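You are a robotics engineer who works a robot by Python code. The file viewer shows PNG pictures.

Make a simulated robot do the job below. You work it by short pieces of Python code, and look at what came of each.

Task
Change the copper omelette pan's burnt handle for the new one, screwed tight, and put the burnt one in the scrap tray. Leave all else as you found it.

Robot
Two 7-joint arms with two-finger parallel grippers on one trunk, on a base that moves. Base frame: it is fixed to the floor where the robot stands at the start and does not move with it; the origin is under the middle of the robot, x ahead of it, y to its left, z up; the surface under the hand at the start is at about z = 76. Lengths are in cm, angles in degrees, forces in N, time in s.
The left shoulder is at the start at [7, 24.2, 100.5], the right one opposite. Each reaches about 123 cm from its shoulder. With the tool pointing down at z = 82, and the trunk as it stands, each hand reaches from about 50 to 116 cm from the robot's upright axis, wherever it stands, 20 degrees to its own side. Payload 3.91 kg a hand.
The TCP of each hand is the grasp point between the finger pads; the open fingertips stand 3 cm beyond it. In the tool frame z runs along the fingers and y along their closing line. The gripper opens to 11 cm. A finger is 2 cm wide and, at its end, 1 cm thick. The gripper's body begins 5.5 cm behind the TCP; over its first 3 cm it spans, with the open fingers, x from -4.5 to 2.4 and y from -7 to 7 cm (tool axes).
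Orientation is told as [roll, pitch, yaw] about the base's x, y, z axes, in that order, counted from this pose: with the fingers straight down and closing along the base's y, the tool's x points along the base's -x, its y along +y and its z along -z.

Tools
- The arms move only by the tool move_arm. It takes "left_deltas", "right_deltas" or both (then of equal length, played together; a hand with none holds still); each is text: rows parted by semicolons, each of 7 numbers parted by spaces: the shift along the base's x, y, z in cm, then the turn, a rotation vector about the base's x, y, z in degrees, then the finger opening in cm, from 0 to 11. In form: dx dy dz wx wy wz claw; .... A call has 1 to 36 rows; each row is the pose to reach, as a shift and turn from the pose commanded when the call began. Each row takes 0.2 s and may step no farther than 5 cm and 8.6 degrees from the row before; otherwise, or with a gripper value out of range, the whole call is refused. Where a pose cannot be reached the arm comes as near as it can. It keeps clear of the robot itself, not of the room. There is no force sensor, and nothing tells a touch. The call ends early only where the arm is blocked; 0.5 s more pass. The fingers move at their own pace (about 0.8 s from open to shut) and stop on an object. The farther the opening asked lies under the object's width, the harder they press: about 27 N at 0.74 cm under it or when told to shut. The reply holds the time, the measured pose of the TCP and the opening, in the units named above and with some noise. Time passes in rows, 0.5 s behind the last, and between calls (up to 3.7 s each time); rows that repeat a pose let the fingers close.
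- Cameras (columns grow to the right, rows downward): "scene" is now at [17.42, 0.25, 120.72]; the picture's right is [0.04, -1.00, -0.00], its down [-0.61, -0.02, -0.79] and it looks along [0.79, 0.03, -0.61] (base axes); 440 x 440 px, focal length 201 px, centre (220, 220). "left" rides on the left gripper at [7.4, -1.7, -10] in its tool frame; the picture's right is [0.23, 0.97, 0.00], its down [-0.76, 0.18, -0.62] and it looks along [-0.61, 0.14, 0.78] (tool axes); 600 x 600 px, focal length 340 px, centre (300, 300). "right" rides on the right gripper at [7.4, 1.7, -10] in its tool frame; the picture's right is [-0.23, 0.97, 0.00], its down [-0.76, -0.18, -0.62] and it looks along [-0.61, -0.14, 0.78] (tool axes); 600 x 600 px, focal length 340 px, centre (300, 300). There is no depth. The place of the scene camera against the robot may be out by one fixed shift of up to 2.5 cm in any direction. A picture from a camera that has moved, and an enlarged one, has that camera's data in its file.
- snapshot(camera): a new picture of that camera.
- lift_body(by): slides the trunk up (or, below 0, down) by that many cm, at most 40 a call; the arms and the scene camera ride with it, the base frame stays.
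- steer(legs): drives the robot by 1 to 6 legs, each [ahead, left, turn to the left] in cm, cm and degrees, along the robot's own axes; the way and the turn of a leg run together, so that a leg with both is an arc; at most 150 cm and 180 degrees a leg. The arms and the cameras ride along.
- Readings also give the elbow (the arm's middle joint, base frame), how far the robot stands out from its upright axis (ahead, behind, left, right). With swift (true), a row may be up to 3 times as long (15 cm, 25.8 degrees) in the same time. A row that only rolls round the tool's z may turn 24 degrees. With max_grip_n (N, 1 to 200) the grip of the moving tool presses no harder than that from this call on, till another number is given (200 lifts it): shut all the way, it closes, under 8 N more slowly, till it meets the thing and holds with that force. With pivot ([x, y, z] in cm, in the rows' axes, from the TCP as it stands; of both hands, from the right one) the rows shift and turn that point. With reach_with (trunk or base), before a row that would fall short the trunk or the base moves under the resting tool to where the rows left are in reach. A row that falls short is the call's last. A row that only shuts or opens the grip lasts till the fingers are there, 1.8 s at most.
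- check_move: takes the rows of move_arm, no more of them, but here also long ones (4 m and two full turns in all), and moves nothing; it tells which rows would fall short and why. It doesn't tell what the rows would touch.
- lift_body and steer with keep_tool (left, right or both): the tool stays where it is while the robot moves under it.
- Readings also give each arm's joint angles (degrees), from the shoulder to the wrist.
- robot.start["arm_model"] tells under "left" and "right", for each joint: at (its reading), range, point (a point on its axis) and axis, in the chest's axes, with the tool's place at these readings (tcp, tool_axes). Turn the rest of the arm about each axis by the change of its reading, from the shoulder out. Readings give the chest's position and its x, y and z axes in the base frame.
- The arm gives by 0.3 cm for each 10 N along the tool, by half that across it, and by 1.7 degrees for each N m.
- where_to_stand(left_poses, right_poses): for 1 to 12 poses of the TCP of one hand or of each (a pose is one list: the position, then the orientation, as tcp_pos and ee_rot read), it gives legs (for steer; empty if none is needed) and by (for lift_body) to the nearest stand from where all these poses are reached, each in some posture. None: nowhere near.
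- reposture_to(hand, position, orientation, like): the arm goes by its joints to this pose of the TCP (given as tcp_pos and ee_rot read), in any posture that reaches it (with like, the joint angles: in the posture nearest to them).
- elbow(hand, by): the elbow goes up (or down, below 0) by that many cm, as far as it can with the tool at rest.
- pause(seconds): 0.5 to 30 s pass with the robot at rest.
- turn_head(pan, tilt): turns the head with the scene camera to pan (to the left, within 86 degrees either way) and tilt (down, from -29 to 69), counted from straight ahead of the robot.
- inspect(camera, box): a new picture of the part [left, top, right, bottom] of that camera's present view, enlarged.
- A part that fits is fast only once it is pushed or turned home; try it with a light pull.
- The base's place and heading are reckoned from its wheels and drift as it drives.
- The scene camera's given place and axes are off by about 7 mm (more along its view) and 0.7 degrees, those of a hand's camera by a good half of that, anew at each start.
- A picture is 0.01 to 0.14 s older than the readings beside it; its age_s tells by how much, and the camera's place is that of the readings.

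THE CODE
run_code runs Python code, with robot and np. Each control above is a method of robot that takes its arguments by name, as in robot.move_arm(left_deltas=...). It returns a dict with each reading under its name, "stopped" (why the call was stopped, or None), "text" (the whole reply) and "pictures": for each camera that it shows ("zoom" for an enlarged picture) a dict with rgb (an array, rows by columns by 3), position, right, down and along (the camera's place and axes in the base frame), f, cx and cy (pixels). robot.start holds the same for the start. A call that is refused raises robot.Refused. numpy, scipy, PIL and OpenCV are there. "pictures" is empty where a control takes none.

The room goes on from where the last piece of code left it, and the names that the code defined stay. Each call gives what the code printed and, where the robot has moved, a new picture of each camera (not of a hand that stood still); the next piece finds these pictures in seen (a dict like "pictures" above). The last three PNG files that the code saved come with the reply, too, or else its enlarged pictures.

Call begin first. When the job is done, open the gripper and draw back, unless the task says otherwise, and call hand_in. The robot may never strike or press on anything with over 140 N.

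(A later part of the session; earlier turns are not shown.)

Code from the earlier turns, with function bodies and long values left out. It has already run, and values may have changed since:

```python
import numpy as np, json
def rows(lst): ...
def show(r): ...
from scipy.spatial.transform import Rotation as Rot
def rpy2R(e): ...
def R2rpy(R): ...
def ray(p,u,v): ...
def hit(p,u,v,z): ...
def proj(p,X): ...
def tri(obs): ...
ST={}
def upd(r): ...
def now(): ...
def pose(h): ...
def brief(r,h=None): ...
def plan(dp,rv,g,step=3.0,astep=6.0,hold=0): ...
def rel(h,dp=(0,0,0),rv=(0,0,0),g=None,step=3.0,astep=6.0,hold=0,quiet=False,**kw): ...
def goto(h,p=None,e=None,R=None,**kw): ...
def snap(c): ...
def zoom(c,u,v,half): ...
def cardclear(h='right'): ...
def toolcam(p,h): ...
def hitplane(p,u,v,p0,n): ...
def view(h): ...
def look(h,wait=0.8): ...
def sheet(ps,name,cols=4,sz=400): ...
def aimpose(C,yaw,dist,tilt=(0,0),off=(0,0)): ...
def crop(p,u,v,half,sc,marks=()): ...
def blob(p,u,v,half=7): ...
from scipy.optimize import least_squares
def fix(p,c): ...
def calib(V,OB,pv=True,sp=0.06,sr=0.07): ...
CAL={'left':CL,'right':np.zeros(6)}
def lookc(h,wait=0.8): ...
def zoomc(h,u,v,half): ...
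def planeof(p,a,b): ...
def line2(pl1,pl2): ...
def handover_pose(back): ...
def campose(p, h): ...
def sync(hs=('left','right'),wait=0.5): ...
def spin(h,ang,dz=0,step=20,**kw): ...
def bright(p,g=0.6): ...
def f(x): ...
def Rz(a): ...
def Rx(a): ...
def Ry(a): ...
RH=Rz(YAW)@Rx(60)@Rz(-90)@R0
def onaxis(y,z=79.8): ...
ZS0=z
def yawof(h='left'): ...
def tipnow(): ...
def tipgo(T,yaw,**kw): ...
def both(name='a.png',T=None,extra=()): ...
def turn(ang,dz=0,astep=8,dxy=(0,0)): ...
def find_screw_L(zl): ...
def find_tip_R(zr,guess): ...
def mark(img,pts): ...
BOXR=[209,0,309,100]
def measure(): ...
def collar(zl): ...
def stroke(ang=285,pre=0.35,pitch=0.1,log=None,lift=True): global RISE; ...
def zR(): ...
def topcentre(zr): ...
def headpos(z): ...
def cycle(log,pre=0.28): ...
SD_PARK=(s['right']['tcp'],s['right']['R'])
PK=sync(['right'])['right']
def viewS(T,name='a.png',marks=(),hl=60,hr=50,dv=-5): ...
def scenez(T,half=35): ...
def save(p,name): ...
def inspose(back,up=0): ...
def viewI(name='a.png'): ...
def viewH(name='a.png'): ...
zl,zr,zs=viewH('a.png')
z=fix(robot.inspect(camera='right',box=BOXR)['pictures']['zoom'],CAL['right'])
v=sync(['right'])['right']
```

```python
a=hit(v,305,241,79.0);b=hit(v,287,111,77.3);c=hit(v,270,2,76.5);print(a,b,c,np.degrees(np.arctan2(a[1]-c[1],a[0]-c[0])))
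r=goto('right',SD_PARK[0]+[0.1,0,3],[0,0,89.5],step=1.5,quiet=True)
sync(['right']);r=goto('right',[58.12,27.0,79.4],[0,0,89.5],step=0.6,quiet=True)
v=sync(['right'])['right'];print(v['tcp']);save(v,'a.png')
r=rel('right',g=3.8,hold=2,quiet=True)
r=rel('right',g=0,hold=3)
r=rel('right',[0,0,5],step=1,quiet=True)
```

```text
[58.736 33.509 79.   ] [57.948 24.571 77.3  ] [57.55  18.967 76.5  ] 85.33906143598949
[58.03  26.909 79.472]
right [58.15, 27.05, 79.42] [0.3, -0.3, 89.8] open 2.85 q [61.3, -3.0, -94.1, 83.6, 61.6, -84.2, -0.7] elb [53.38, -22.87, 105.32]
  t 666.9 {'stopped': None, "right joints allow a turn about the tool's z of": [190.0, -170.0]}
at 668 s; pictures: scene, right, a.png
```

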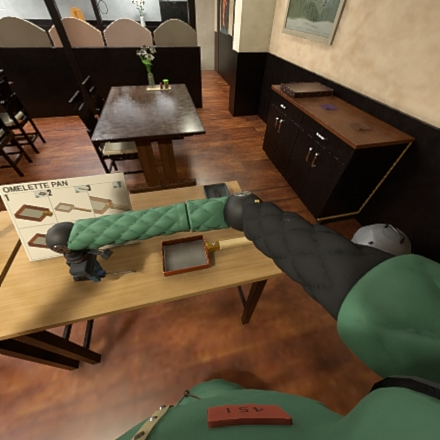

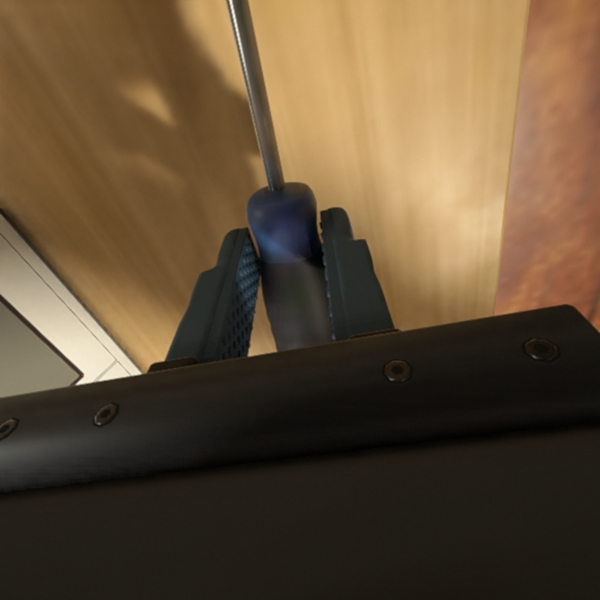

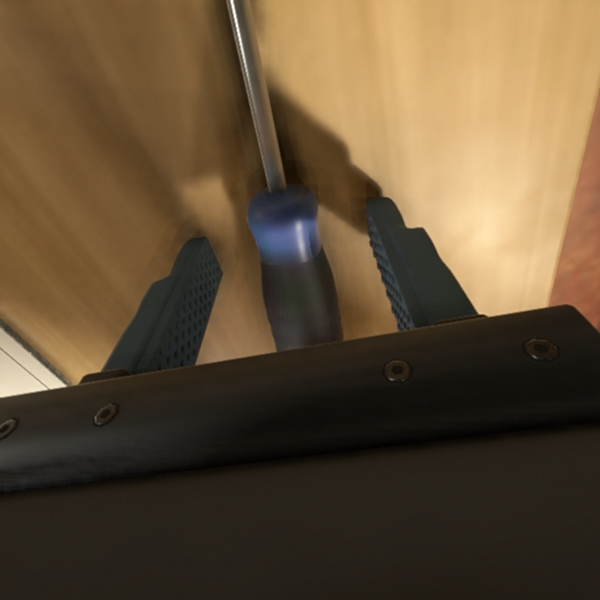

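```python
r=rel('right',[0,0,15],step=2.5,quiet=True)
r=goto('right',[62,-12,118],[0,0,90],step=2.5,quiet=True)
r=goto('right',[62,-12,118],[0,-45,90],quiet=True)
r=goto('left',[60,14,122],[-45,0,0],g=11,quiet=True)
r=goto('left',[60,7,116],[-90,0,0])
sync();ZA=zoomc('left',295,185,105);prA=pose('right')
r=goto('left',[48,1,116],[-90,0,40])
s=sync();pr,Rr=pose('right');u=proj(s['left'],pr+Rr@np.array([3,0,2.4]));ZB=zoomc('left',u[0],u[1],120)
sheet([bright(ZA),bright(ZB)],'a.png',2,600)
```

```text
left [60.25, 7.08, 115.83] [-90.3, 0.1, -0.1] open 11.01 q [36.2, 57.4, -44.0, 123.7, -37.7, 38.9, -161.9] elb [26.7, 63.15, 107.57]
  t 681.7 {'stopped': None, "left joints allow a turn about the tool's z of": [30.0, -360.0]}
left [51.83, 2.58, 115.97] [-90.2, 0.1, 28.2] open 11.01 q [76.0, 66.8, -100.2, 144.5, -48.2, -20.2, -153.1] elb [30.07, 67.18, 125.22]
  t 684.9 {'stopped': None, 'left hand out of reach, approached as far as the arm can': 'row 6 (row 6: joint 4 at its end (1 is at the shoulder); short by 2.2 cm and 6.0 degrees)', "left joints allow a turn about the tool's z of": [40.0, -360.0]}
at 685 s; pictures: scene, right, left, a.png
```

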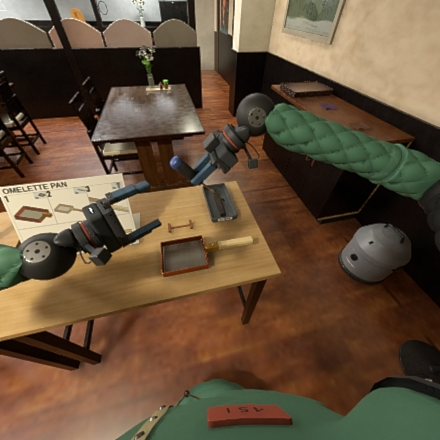

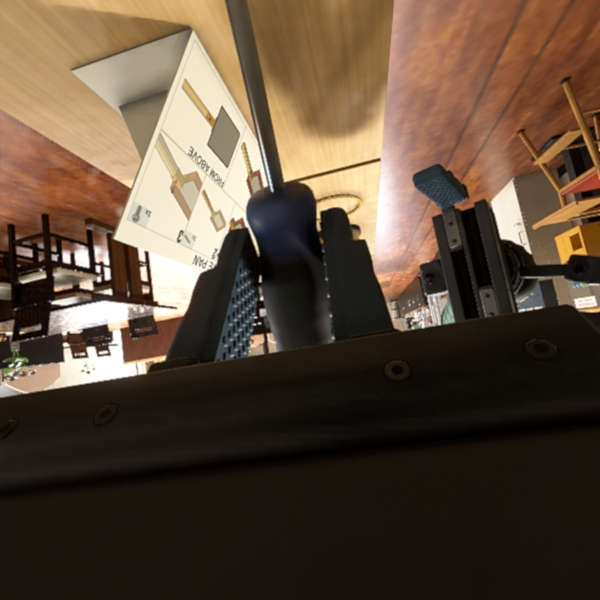

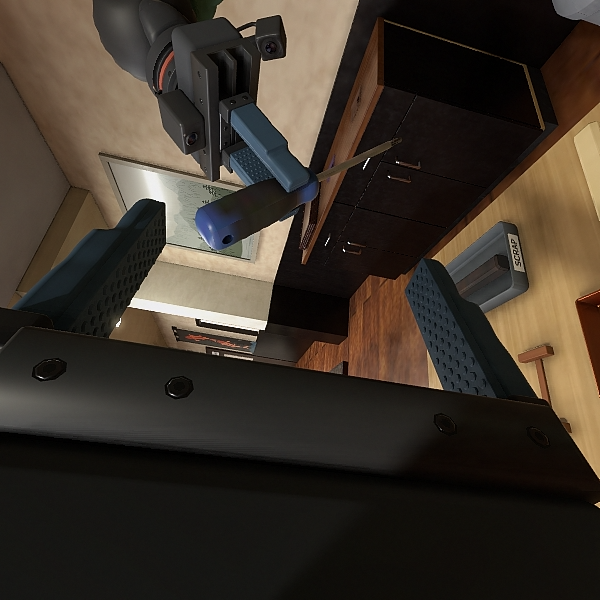

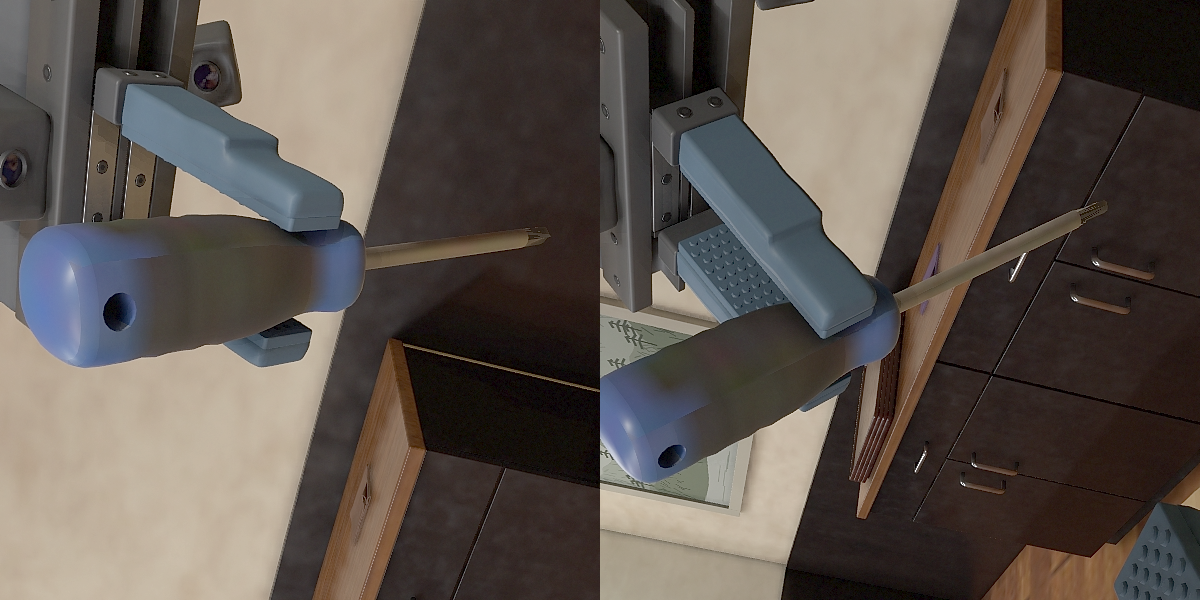

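```python
T,res=tri([(ZA,551,234),(ZB,510,204)]);print('tip',Rr.T@(T-pr),res)
K,res=tri([(ZA,527,237),(ZB,479,217)]);print('black',Rr.T@(K-pr),res)
p1=planeof(ZA,(366,259),(527,237));p2=planeof(ZB,(298,301),(479,217))
print('plane angle',np.degrees(np.arccos(abs(p1[1]@p2[1]))))
x,d=line2(p1,p2);xt=Rr.T@(x-pr);dt=Rr.T@d;dt*=np.sign(dt[0])
for s_ in(-7.3,0,3.4,12.8): print(s_,xt+dt*(s_-xt[0])/dt[0])
pc=toolcam(sync(['right'])['right'],'right')
for (u,v_),xx in[((236,0),8),((276,186),3.4)]:
    zz=(xt+dt*(xx-xt[0])/dt[0])[2];print(hit(pc,u,v_,zz))
```

```text
tip [12.381  0.772  3.208] [array([-0.1,  0.1]), array([ 0., -0.])]
black [10.895  0.71   3.109] [array([-1.6, -0.1]), array([1.4, 0.3])]
plane angle 32.015943471197
-7.3 [-7.3   -0.406  1.834]
0 [0.    0.022 2.319]
3.4 [3.4   0.222 2.545]
12.8 [12.8    0.773  3.17 ]
[7.778 0.509 2.851]
[2.541 0.213 2.545]
at 686 s; pictures: scene
```

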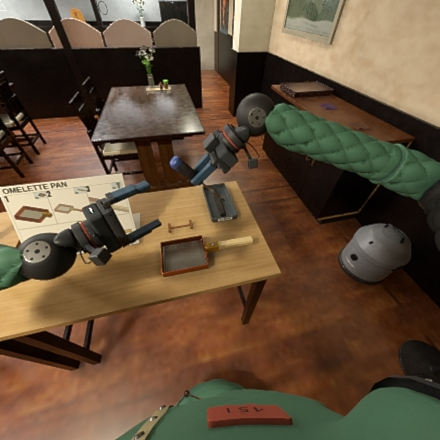

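```python
dd=np.array([1,0.059,0.07]);SDR=dict(butt=np.array([-7.72,-0.42,1.78]),d=dd/np.linalg.norm(dd))
r=goto('left',[58,9,118],[-90,0,0],quiet=True)
sync();p,R=handover_pose(13);print(p,R2rpy(R))
r=goto('left',p,R=R,g=5.5)
sync();p,R=handover_pose(7);r=goto('left',p,R=R,step=1.5,quiet=True)
save(sync()['left'],'a.png')
p,R=handover_pose(-0.2);r=goto('left',p,R=R,step=1.0,quiet=True)
for i in range(3):
    sync();p,R=handover_pose(-0.2);t,Rl=pose('left');e=Rl.T@(p-t);ea=np.degrees(Rot.from_matrix(Rl.T@R).as_rotvec());print('err',e,ea)
    if np.abs(e[:2]).max()<0.08 and np.abs(ea).max()<0.3: break
    if i<2: r=goto('left',p,R=R,quiet=True)
save(scenez(t,30),'b.png')
```

```text
[ 62.952   1.105 129.792] [-41.125   2.267  -2.676]
left [63.01, 1.16, 129.84] [-41.3, 2.5, -2.5] open 5.47 q [77.2, 46.4, -58.2, 120.0, -71.0, 75.3, -108.6] elb [45.14, 55.77, 124.16]
  t 691.8 {'stopped': None, "left joints allow a turn about the tool's z of": [60.0, -330.0]}
err [0.077 0.033 0.235] [ 0.345  0.138 -0.03 ]
err [-0.028  0.095 -0.064] [-0.07  -0.018  0.062]
err [0.003 0.094 0.069] [-0.079  0.027  0.014]
at 700 s; pictures: scene, left, a.png, b.png
```

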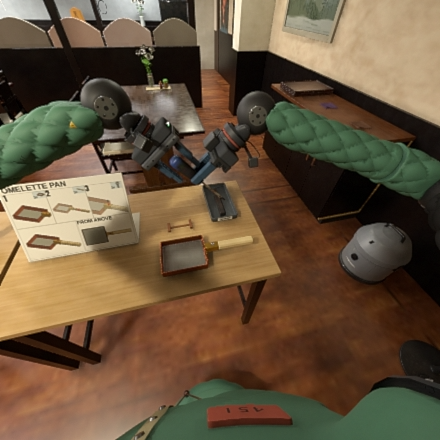

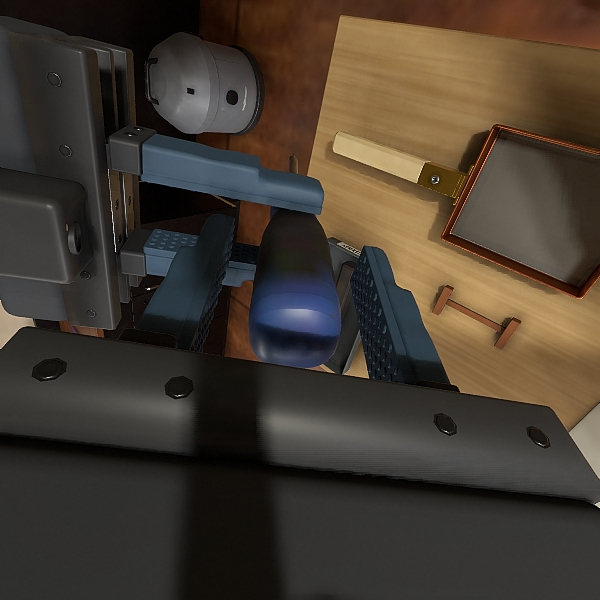

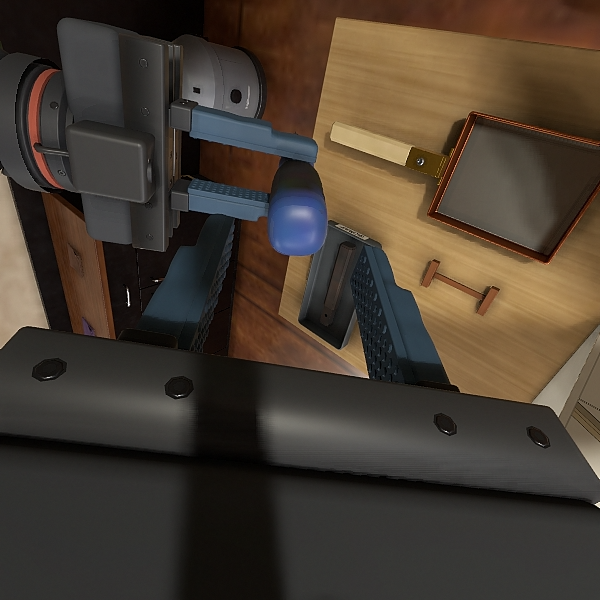

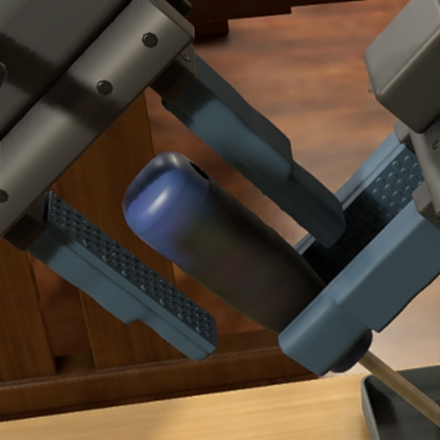

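```python
sync();pl,Rl=pose('left');pr,Rr=pose('right')
HO2=dict(p=Rl.T@(pr-pl),R=Rl.T@Rr)
r=rel('left',g=0,hold=3)
assert 2.5<r['left_opening']<3.5
r=rel('right',g=7,hold=3,quiet=True)
r=rel('right',-Rr[:,2]*10,step=1.5,quiet=True)
r=goto('right',[63.8,-36,116],[0,0,90],quiet=True)
r=rel('right',rv=[0,0,-180],astep=20,quiet=True)
r=goto('left',[63.6,-10,121.5],[0,0,0],quiet=True)
r=goto('right',[63.8,-30,104],[0,55,-90],quiet=True)
r=rel('right',[0,8,-3],[45,0,0])
r=goto('left',[63.6,-14,121.5],[0,0,0],quiet=True)
TIP=np.array([0,0,17.3]);TV=[]
for a in(0,90,90,75):
    if a: r=spin('left',a)
    s=sync();pl,Rl=pose('left');u=proj(s['right'],pl+Rl@TIP)
    z=zoomc('right',u[0],u[1]-15,50);zl=zoomc('left',299,155,50)
    TV.append((z,zl,pl,Rl));print(pl,R2rpy(Rl),proj(z,pl+Rl@TIP),proj(zl,pl+Rl@TIP))
sheet([bright(t[0]) for t in TV]+[bright(TV[0][1]),bright(TV[3][1])],'a.png',3,600)
```

```text
left [62.32, -7.69, 119.8] [-41.2, 2.3, -2.6] open 2.89 q [72.0, 39.4, -65.1, 121.0, -83.4, 68.8, -104.6] elb [48.71, 50.78, 118.91]
  t 702.2 {'stopped': None, "left joints allow a turn about the tool's z of": [60.0, -280.0]}
right [63.59, -21.7, 101.09] [-176.3, 80.0, 93.5] open 6.99 q [19.0, 48.3, -35.1, 109.5, 149.1, -51.9, 88.1] elb [21.38, -68.29, 96.98]
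  t 717.0 {'stopped': None, "right joints allow a turn about the tool's z of": [90.0, -290.0]}
[ 63.693 -13.991 121.56 ] [-0.013 -0.083 -0.302] [297.317 391.024] [290.674 300.657]
[ 63.638 -13.996 121.7  ] [-0.     0.153 89.629] [302.898 389.706] [290.792 300.635]
[ 63.647 -14.016 121.575] [  0.087  -0.171 179.539] [302.145 389.245] [290.759 300.773]
[ 63.557 -14.021 121.532] [  -0.233   -0.148 -105.317] [298.69  392.262] [290.679 300.544]
at 724 s; pictures: scene, right, left, a.png
```

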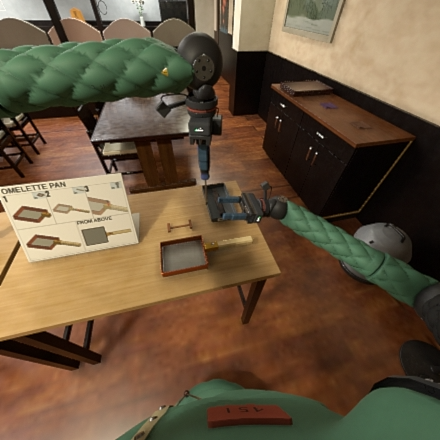

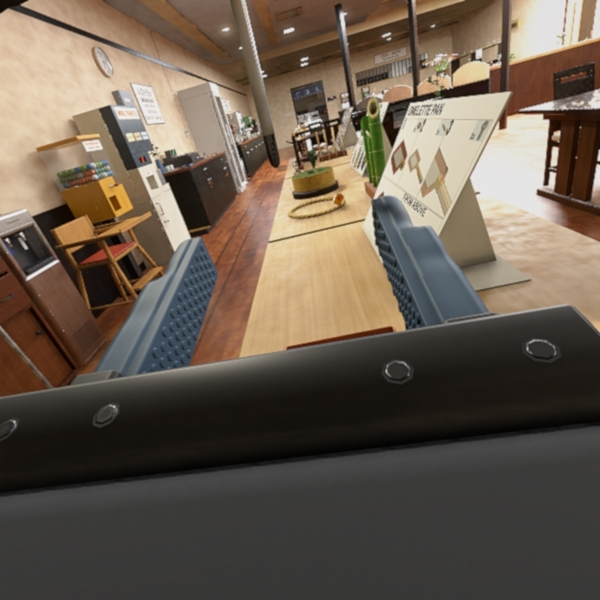

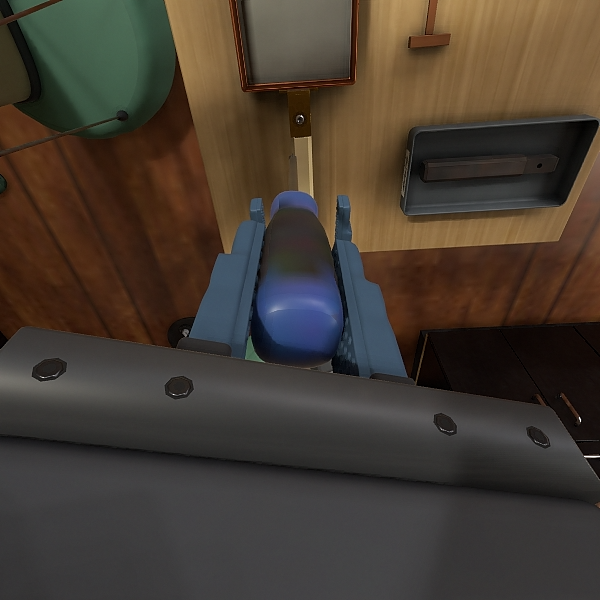

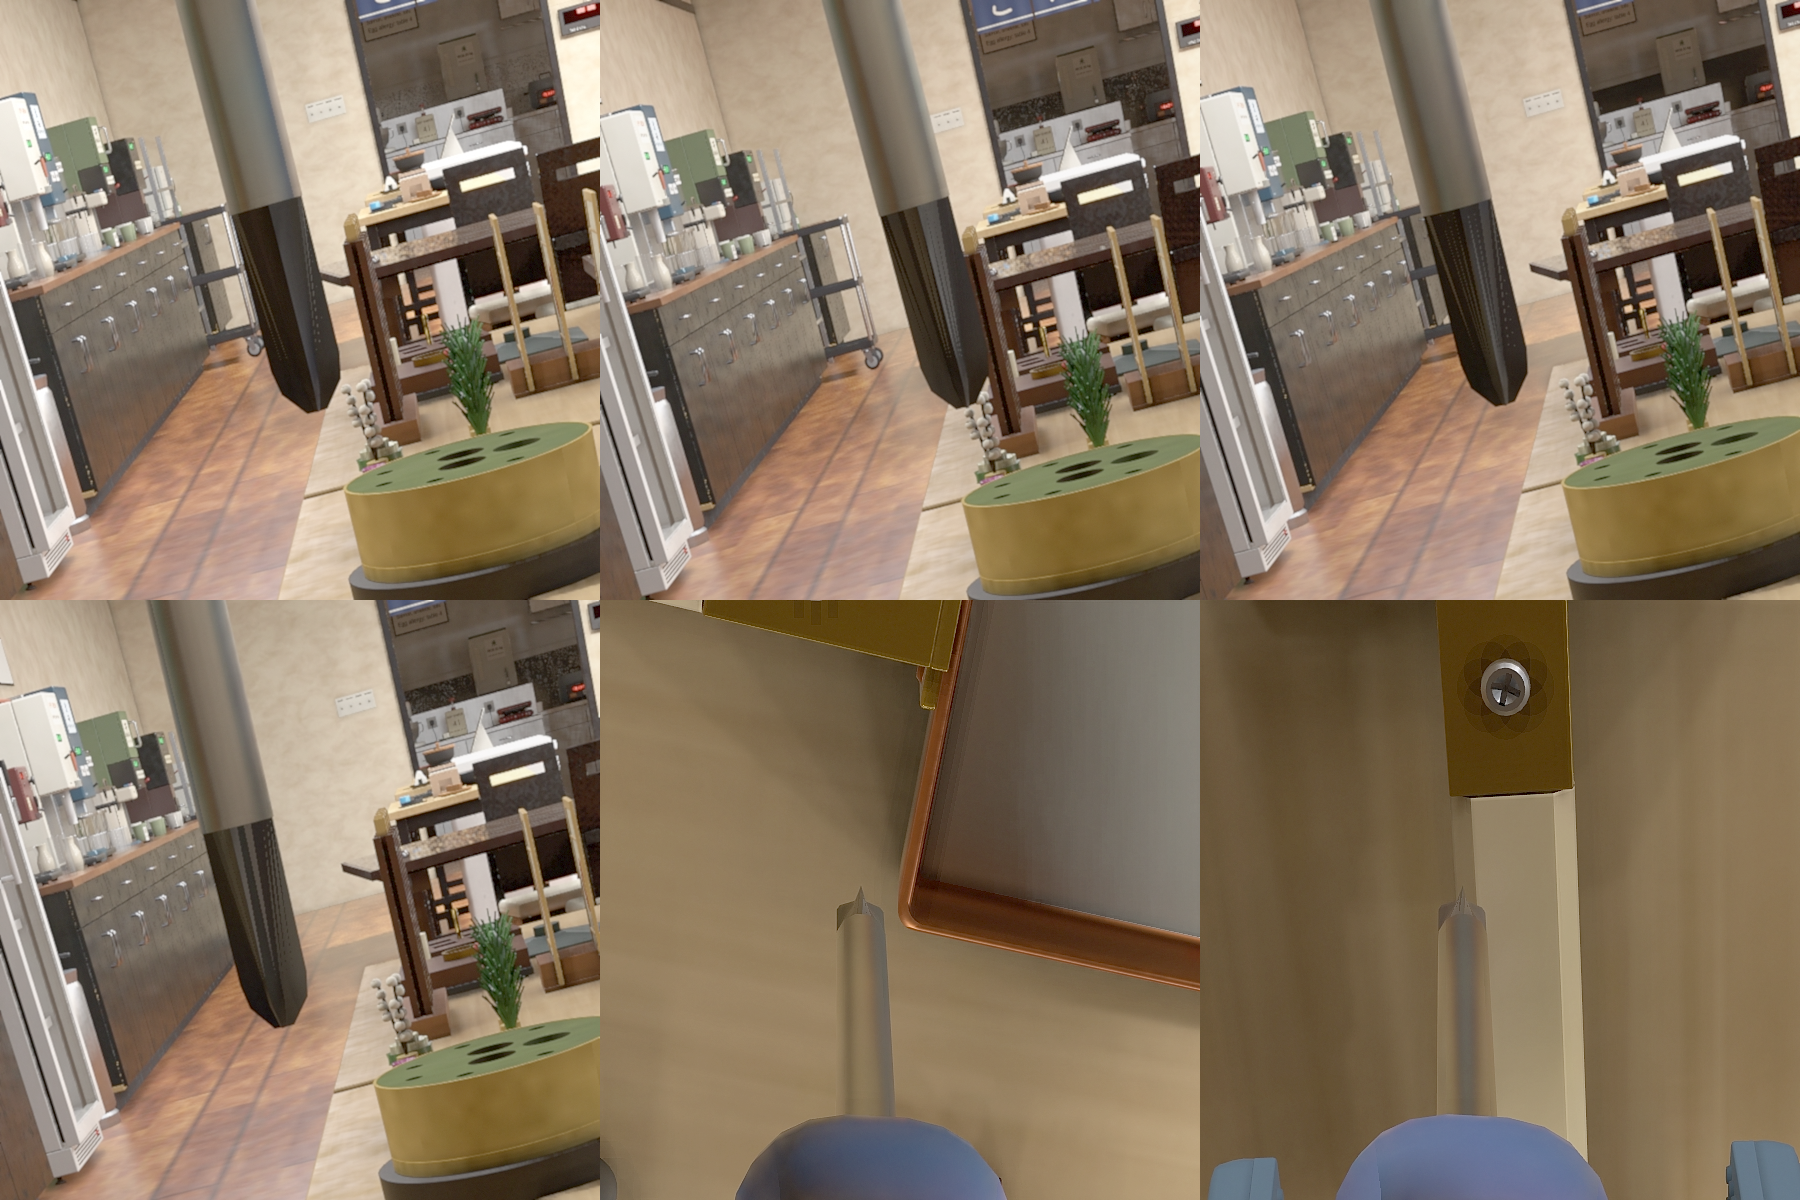

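```python
px=[(317,411),(362,406),(304,404),(284,426)]
def f(x):
    return np.r_[np.ravel([proj(t[0],t[2]+t[3]@x[:3]+np.array([x[3],0,0]))-p for t,p in zip(TV,px)])]
s_=least_squares(f,[0,0,17.45,0]);print(s_.x,s_.fun)
TIP=s_.x[:3].copy();print(proj(TV[0][1],TV[0][2]+TV[0][3]@TIP))
TIPPX=np.array([260.,291.])
r=rel('right',[0,-9,0],quiet=True)
G=onaxis(-26.4)-RH[:,2]*2.0
r=goto('right',G+[0,-2,9],R=RH,g=6,quiet=True)
sync(['right']);r=goto('right',G+[0,-0.3,2],R=RH,step=1.5,quiet=True)
sync(['right']);r=goto('right',G,R=RH,step=0.7,quiet=True)
sync(['right']);r=goto('right',G,R=RH,quiet=True)
sync(['right']);print(pose('right')[0]-G)
r=rel('right',g=3.5,hold=2,quiet=True)
r=rel('right',g=0,hold=3)
z=zR();save(bright(z,0.7),'a.png')
```

```text
[-0.098 -0.318 17.501  0.095] [ 4.971  3.53  -6.254 -5.185  7.076  4.511 -5.728 -2.786]
[265.305 297.97 ]
[ 0.038  0.054 -0.12 ]
right [64.08, -27.92, 80.63] [0.6, 60.1, -88.0] open 2.93 q [19.8, 50.2, -40.9, 101.1, 108.5, -58.7, 101.8] elb [21.28, -69.63, 98.05]
  t 735.2 {'stopped': None, "right joints allow a turn about the tool's z of": [70.0, -270.0]}
at 736 s; pictures: scene, right, a.png
```

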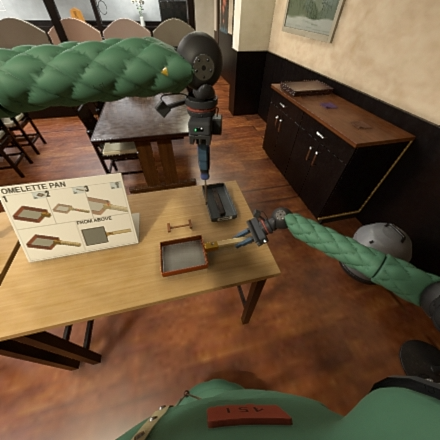

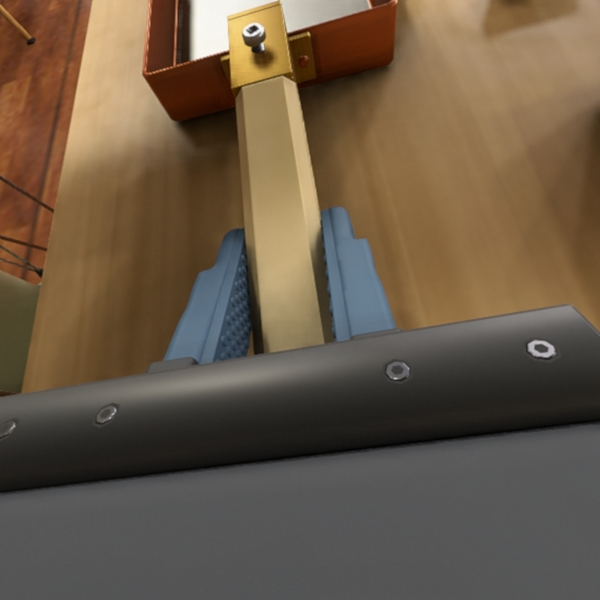

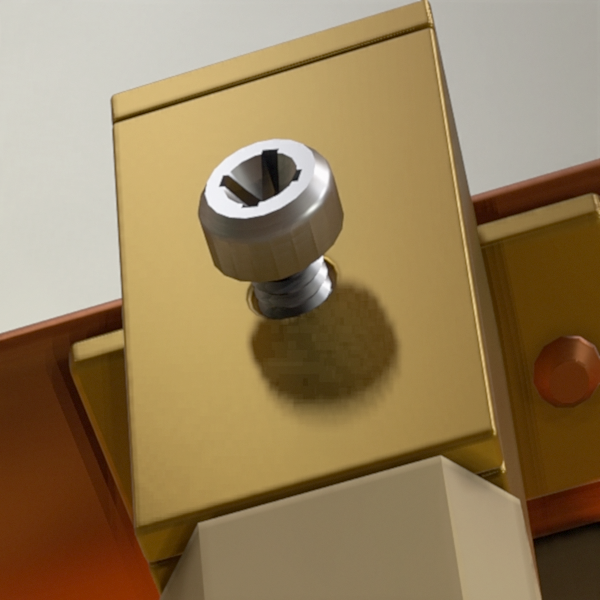

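```python
SCRPX=(275,233.5);RISE=0.41
def crossang(z,pts,h):
    P=[hit(z,*q,h) for q in pts];d1=P[0]-P[2];d2=P[1]-P[3]
    return np.degrees(np.arctan2(d1[1],d1[0]))%90,np.degrees(np.arctan2(d2[1],d2[0]))%90
print(crossang(z,[(269,151),(298,175),(250,205),(222,180)],81.9),crossang(ZS0,[(291,237),(332,251),(296,289),(254,275)],81.5))
S0=hit(z,*SCRPX,81.42);print(S0)
SCREW=np.array([63.65,-16.02,81.42])
sync();r=tipgo(SCREW+[0,0,6],254.5)
sync();r=tipgo(SCREW+[0,0,1.6],254.5,step=1)
sync();r=tipgo(SCREW+[0,0,1.15],254.5,step=1)
d,img,q=measure();print(d,q,ST['left_joint angles'],collar(zoomc('left',299,155,50)));sheet(img,'a.png',2,600)
```

```text
(np.float64(73.35141395146115), np.float64(71.85808008080853)) (np.float64(1.0970581589888866), np.float64(2.1429532600777677))
[ 63.522 -15.687  81.42 ]
[ 0.057  0.043 -0.552] (np.float64(8.3), np.float32(1676.1266)) [84.2, 19.8, -97.0, 107.6, -98.4, 83.1, 163.2] (np.int64(518), np.float64(277.5))
at 741 s; pictures: scene, left, a.png
```

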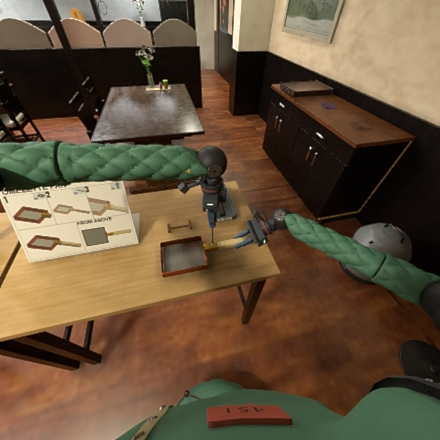

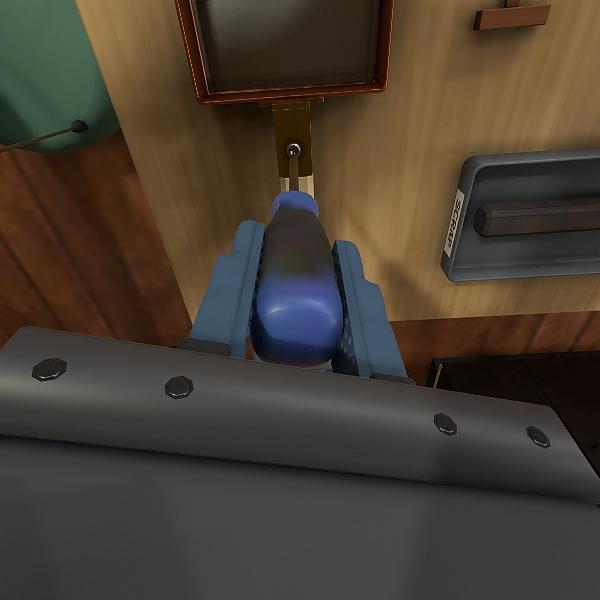

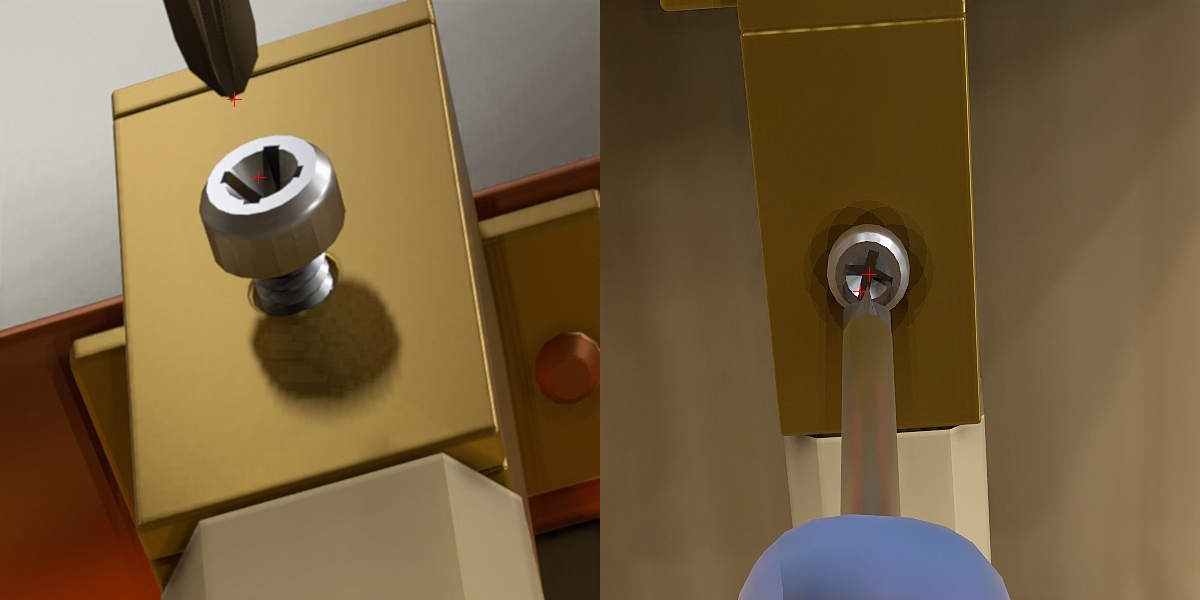

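```python
SCRPX=(276.5,229.5);TIPPX=np.array([266.,291.]);TIP=np.array([0,-0.32,17.5])
log=[]
zr,zl=stroke(ang=-285,pre=0.3,log=log,lift=False)
log.append(bright(zl,0.7))
rel('left',[0,0,0.3+0.3+0.6],step=0.3,quiet=True)
z=zR();e=proj(z,hit(z,*SCRPX,81.42)+[0,0,RISE]);print(headpos(z),e,RISE);log.append(mark(bright(z,0.8),[e]))
sheet(log[1:],'a.png',3,600)
```

```text
d [ 0.026  0.056 -0.539] q [   2.  1654.3] tip [ 63.587 -15.904  81.603] yaw -30.6 q7 -121.3 collar (np.int64(520), np.float64(325.5)) open 2.86 None
(array([267.684, 186.27 ]), np.float32(0.730423)) [262.976 183.94 ] 0.33499999999999996
at 753 s; pictures: scene, left, a.png
```

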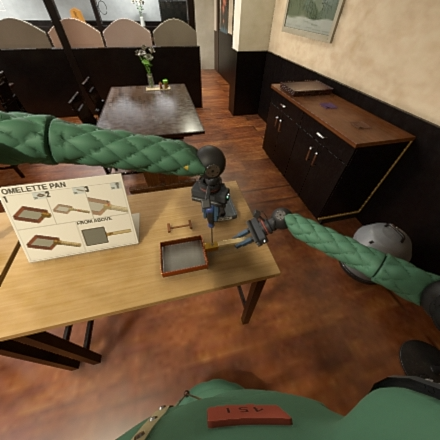

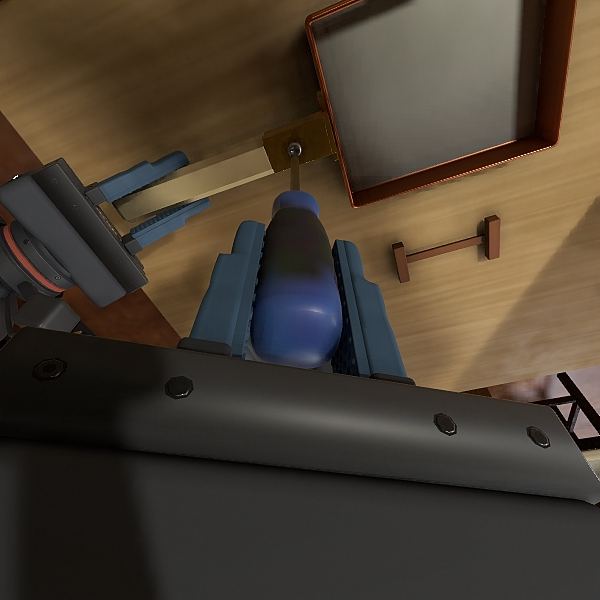

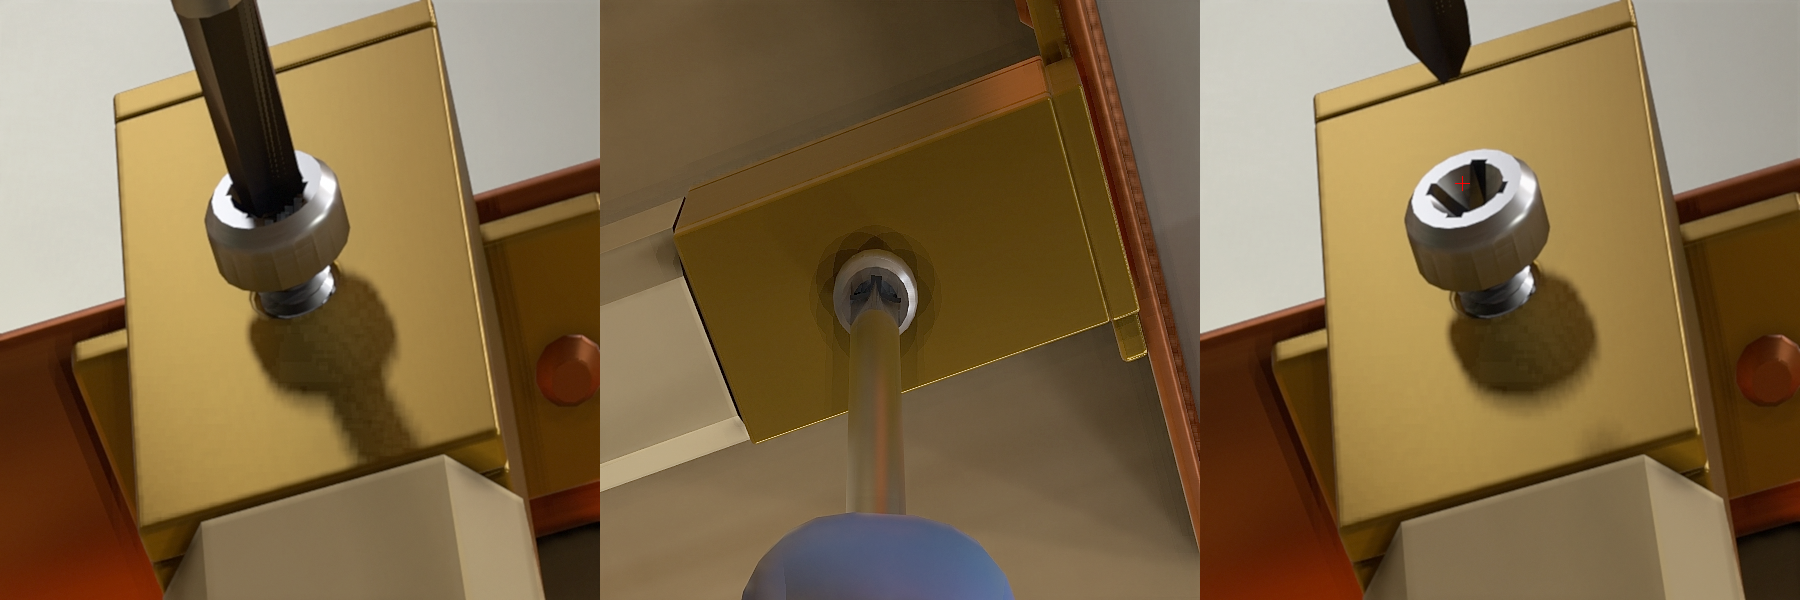

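```python
SCRPX=(278.5,233.);TIPPX=np.array([274.,289.]);TIP=np.array([0.02,-0.22,17.5])
log=[]
for i in range(3):
    turn(285,astep=8.4)
    zr,zl=stroke(ang=-285,pre=0.3,log=log,lift=False)
    rel('left',[0,0,0.3+0.3+0.6],step=0.3,quiet=True)
    z=zR();e=proj(z,hit(z,*SCRPX,81.42)+[0,0,RISE]);print(headpos(z),e,RISE);log[-2]=bright(zl,0.7);log.append(mark(bright(z,0.8),[e]))
sheet(log,'a.png',3,500)
```

```text
d [ 0.02  -0.094 -0.526] q [   4.7 1656.1] tip [ 63.564 -16.025  81.578] yaw -30.5 q7 -121.3 collar (np.int64(520), np.float64(327.5)) open 2.86 None
(array([276.684, 191.27 ]), np.float32(0.7523398)) [268.005 197.687] 0.25999999999999995
d [-0.021 -0.083 -0.658] q [  10.1 1660.7] tip [ 63.794 -16.141  81.498] yaw -30.5 q7 -120.9 collar (np.int64(521), np.float64(342.0)) open 2.86 None
(array([284.684, 212.27 ]), np.float32(0.7413115)) [271.027 207.987] 0.18499999999999994
d [ 0.056  0.013 -0.505] q [  12.9 1663.7] tip [ 63.58  -16.08   81.466] yaw -30.6 q7 -121.3 collar (np.int64(522), np.float64(341.0)) open 2.89 None
(array([286.684, 220.27 ]), np.float32(0.716463)) [274.134 218.35 ] 0.10999999999999995
at 811 s; pictures: scene, a.png
```

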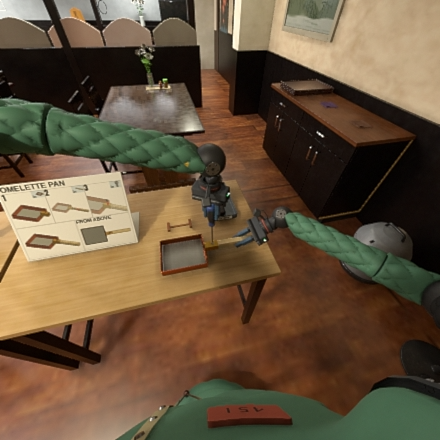

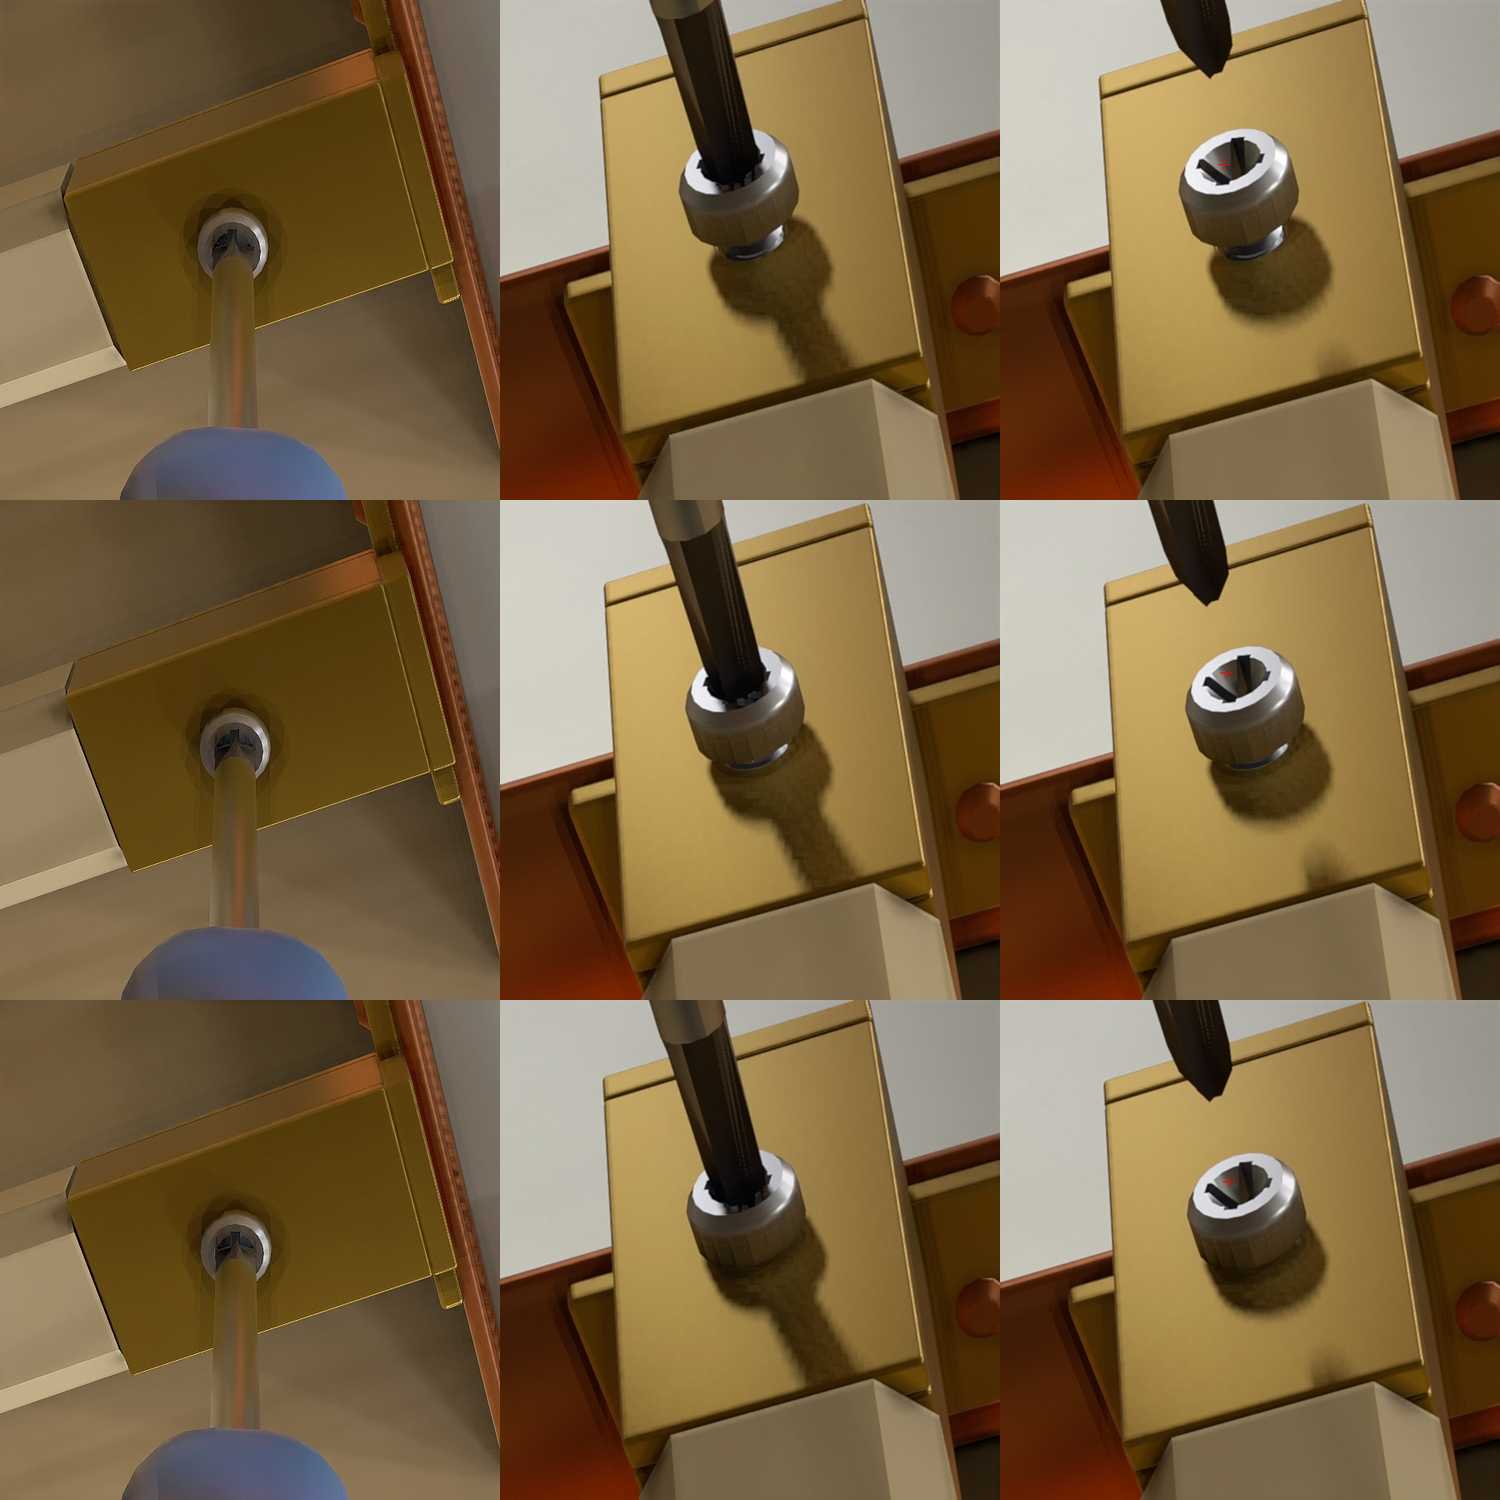

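```python
SCRPX=(288.8,233.);RISE=0.09;TIPPX=np.array([283.,289.]);TIP=np.array([0.02,-0.1,17.5])
def seat(pre):
    d,img,q=measure()
    if np.hypot(d[0],d[1])>0.2:
        rel('left',[d[0],d[1],0],quiet=True);d,img,q=measure()
    print('seat',d,q)
    assert np.hypot(d[0],d[1])<0.35 and -1.2<d[2]<-0.2 and q[0]<18,(d,q)
    rel('left',[d[0],d[1],d[2]+0.15],step=0.3,quiet=True)
    rel('left',[0,0,-0.15-0.3-pre],step=0.2,quiet=True)
def peek(log):
    s=sync();zr=fix(robot.inspect(camera='right',box=BOXR)['pictures']['zoom'],CAL['right']);zl=zoomc('left',299,155,50)
    log.append((bright(zr,0.75)[110:370,165:425],bright(zl,0.6)[190:390,183:383]))
    print('yaw',round(yawof(),1),'q7',ST['left_joint angles'][6],'open',ST['left_opening'],'tipz',round(tipnow()[2],2),'R',np.array(ST['right_tcp_pos']),np.array(ST['right_ee_rot']))
    return zr,zl
def showlog(log,name='a.png'): sheet([l[0] for l in log]+[l[1] for l in log],name,len(log),360)
turn(285,astep=8.4)
seat(0.45);log=[]
for a in(-135,-60,-45,-45):
    turn(a,0.1*a/360,astep=6);zr,zl=peek(log)
showlog(log)
```

```text
seat [-0.049 -0.15  -0.725] (np.float64(0.1), np.float32(1548.1033))
yaw 119.5 q7 29.4 open 2.89 tipz 81.44 R [ 64.047 -28.119  80.751] [  0.398  60.109 -88.13 ]
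yaw 59.3 q7 -31.2 open 2.89 tipz 81.34 R [ 64.041 -28.12   80.754] [  0.407  60.147 -88.16 ]
yaw 14.3 q7 -76.2 open 2.89 tipz 81.28 R [ 64.042 -28.118  80.765] [  0.396  60.153 -88.199]
yaw -30.7 q7 -121.3 open 2.89 tipz 81.39 R [ 64.05  -28.125  80.757] [  0.393  60.175 -88.176]
at 835 s; pictures: scene, left, a.png
```

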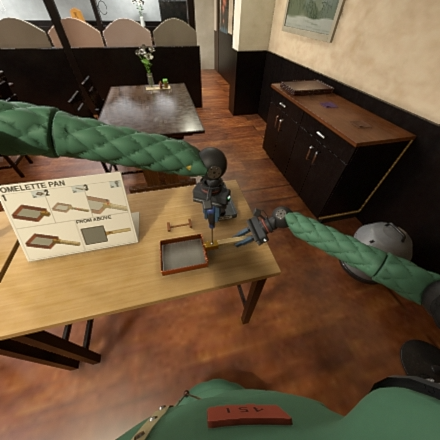

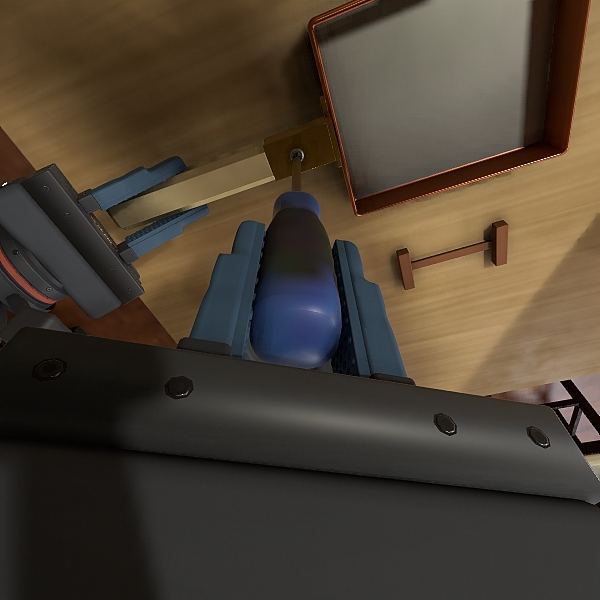

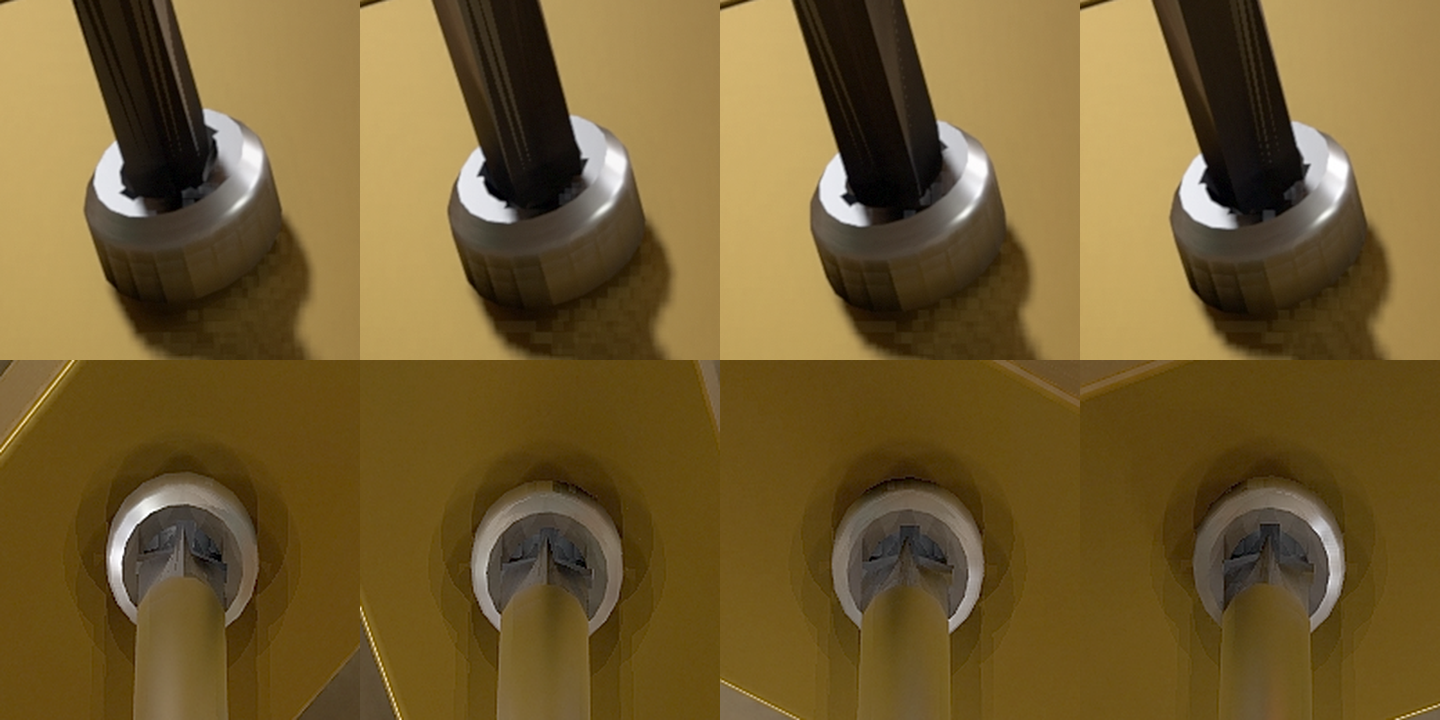

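```python
rel('left',[0,0,0.45+0.3+0.6],step=0.3,quiet=True)
z=zR();save(bright(z,0.75),'b.png')
RISE=0.015;SCRPX=(291,237);TIPPX=np.array([284.,294.]);TIP=np.array([-0.04,-0.08,17.5])
turn(285,astep=8.4)
seat(0.6);log=[]
for a in(-35,-25,-25,-25):
    turn(a,0.1*a/360,astep=4);zr,zl=peek(log)
showlog(log)
```

```text
seat [ 0.054 -0.033 -0.533] (np.float64(2.7), np.float32(1631.0647))
yaw -140.2 q7 129.0 open 2.89 tipz 81.23 R [ 63.983 -28.116  80.559] [  0.176  60.047 -88.521]
yaw -163.7 q7 105.4 open 3.03 tipz 81.21 R [ 63.95  -28.021  80.617] [  0.103  60.124 -88.874]
yaw 170.8 q7 80.3 open 3.34 tipz 81.14 R [ 63.958 -28.023  80.626] [  0.105  60.12  -88.849]
yaw 145.9 q7 55.4 open 3.36 tipz 81.02 R [ 63.968 -28.032  80.617] [  0.117  60.129 -88.828]
at 856 s; pictures: scene, left, b.png, a.png
```

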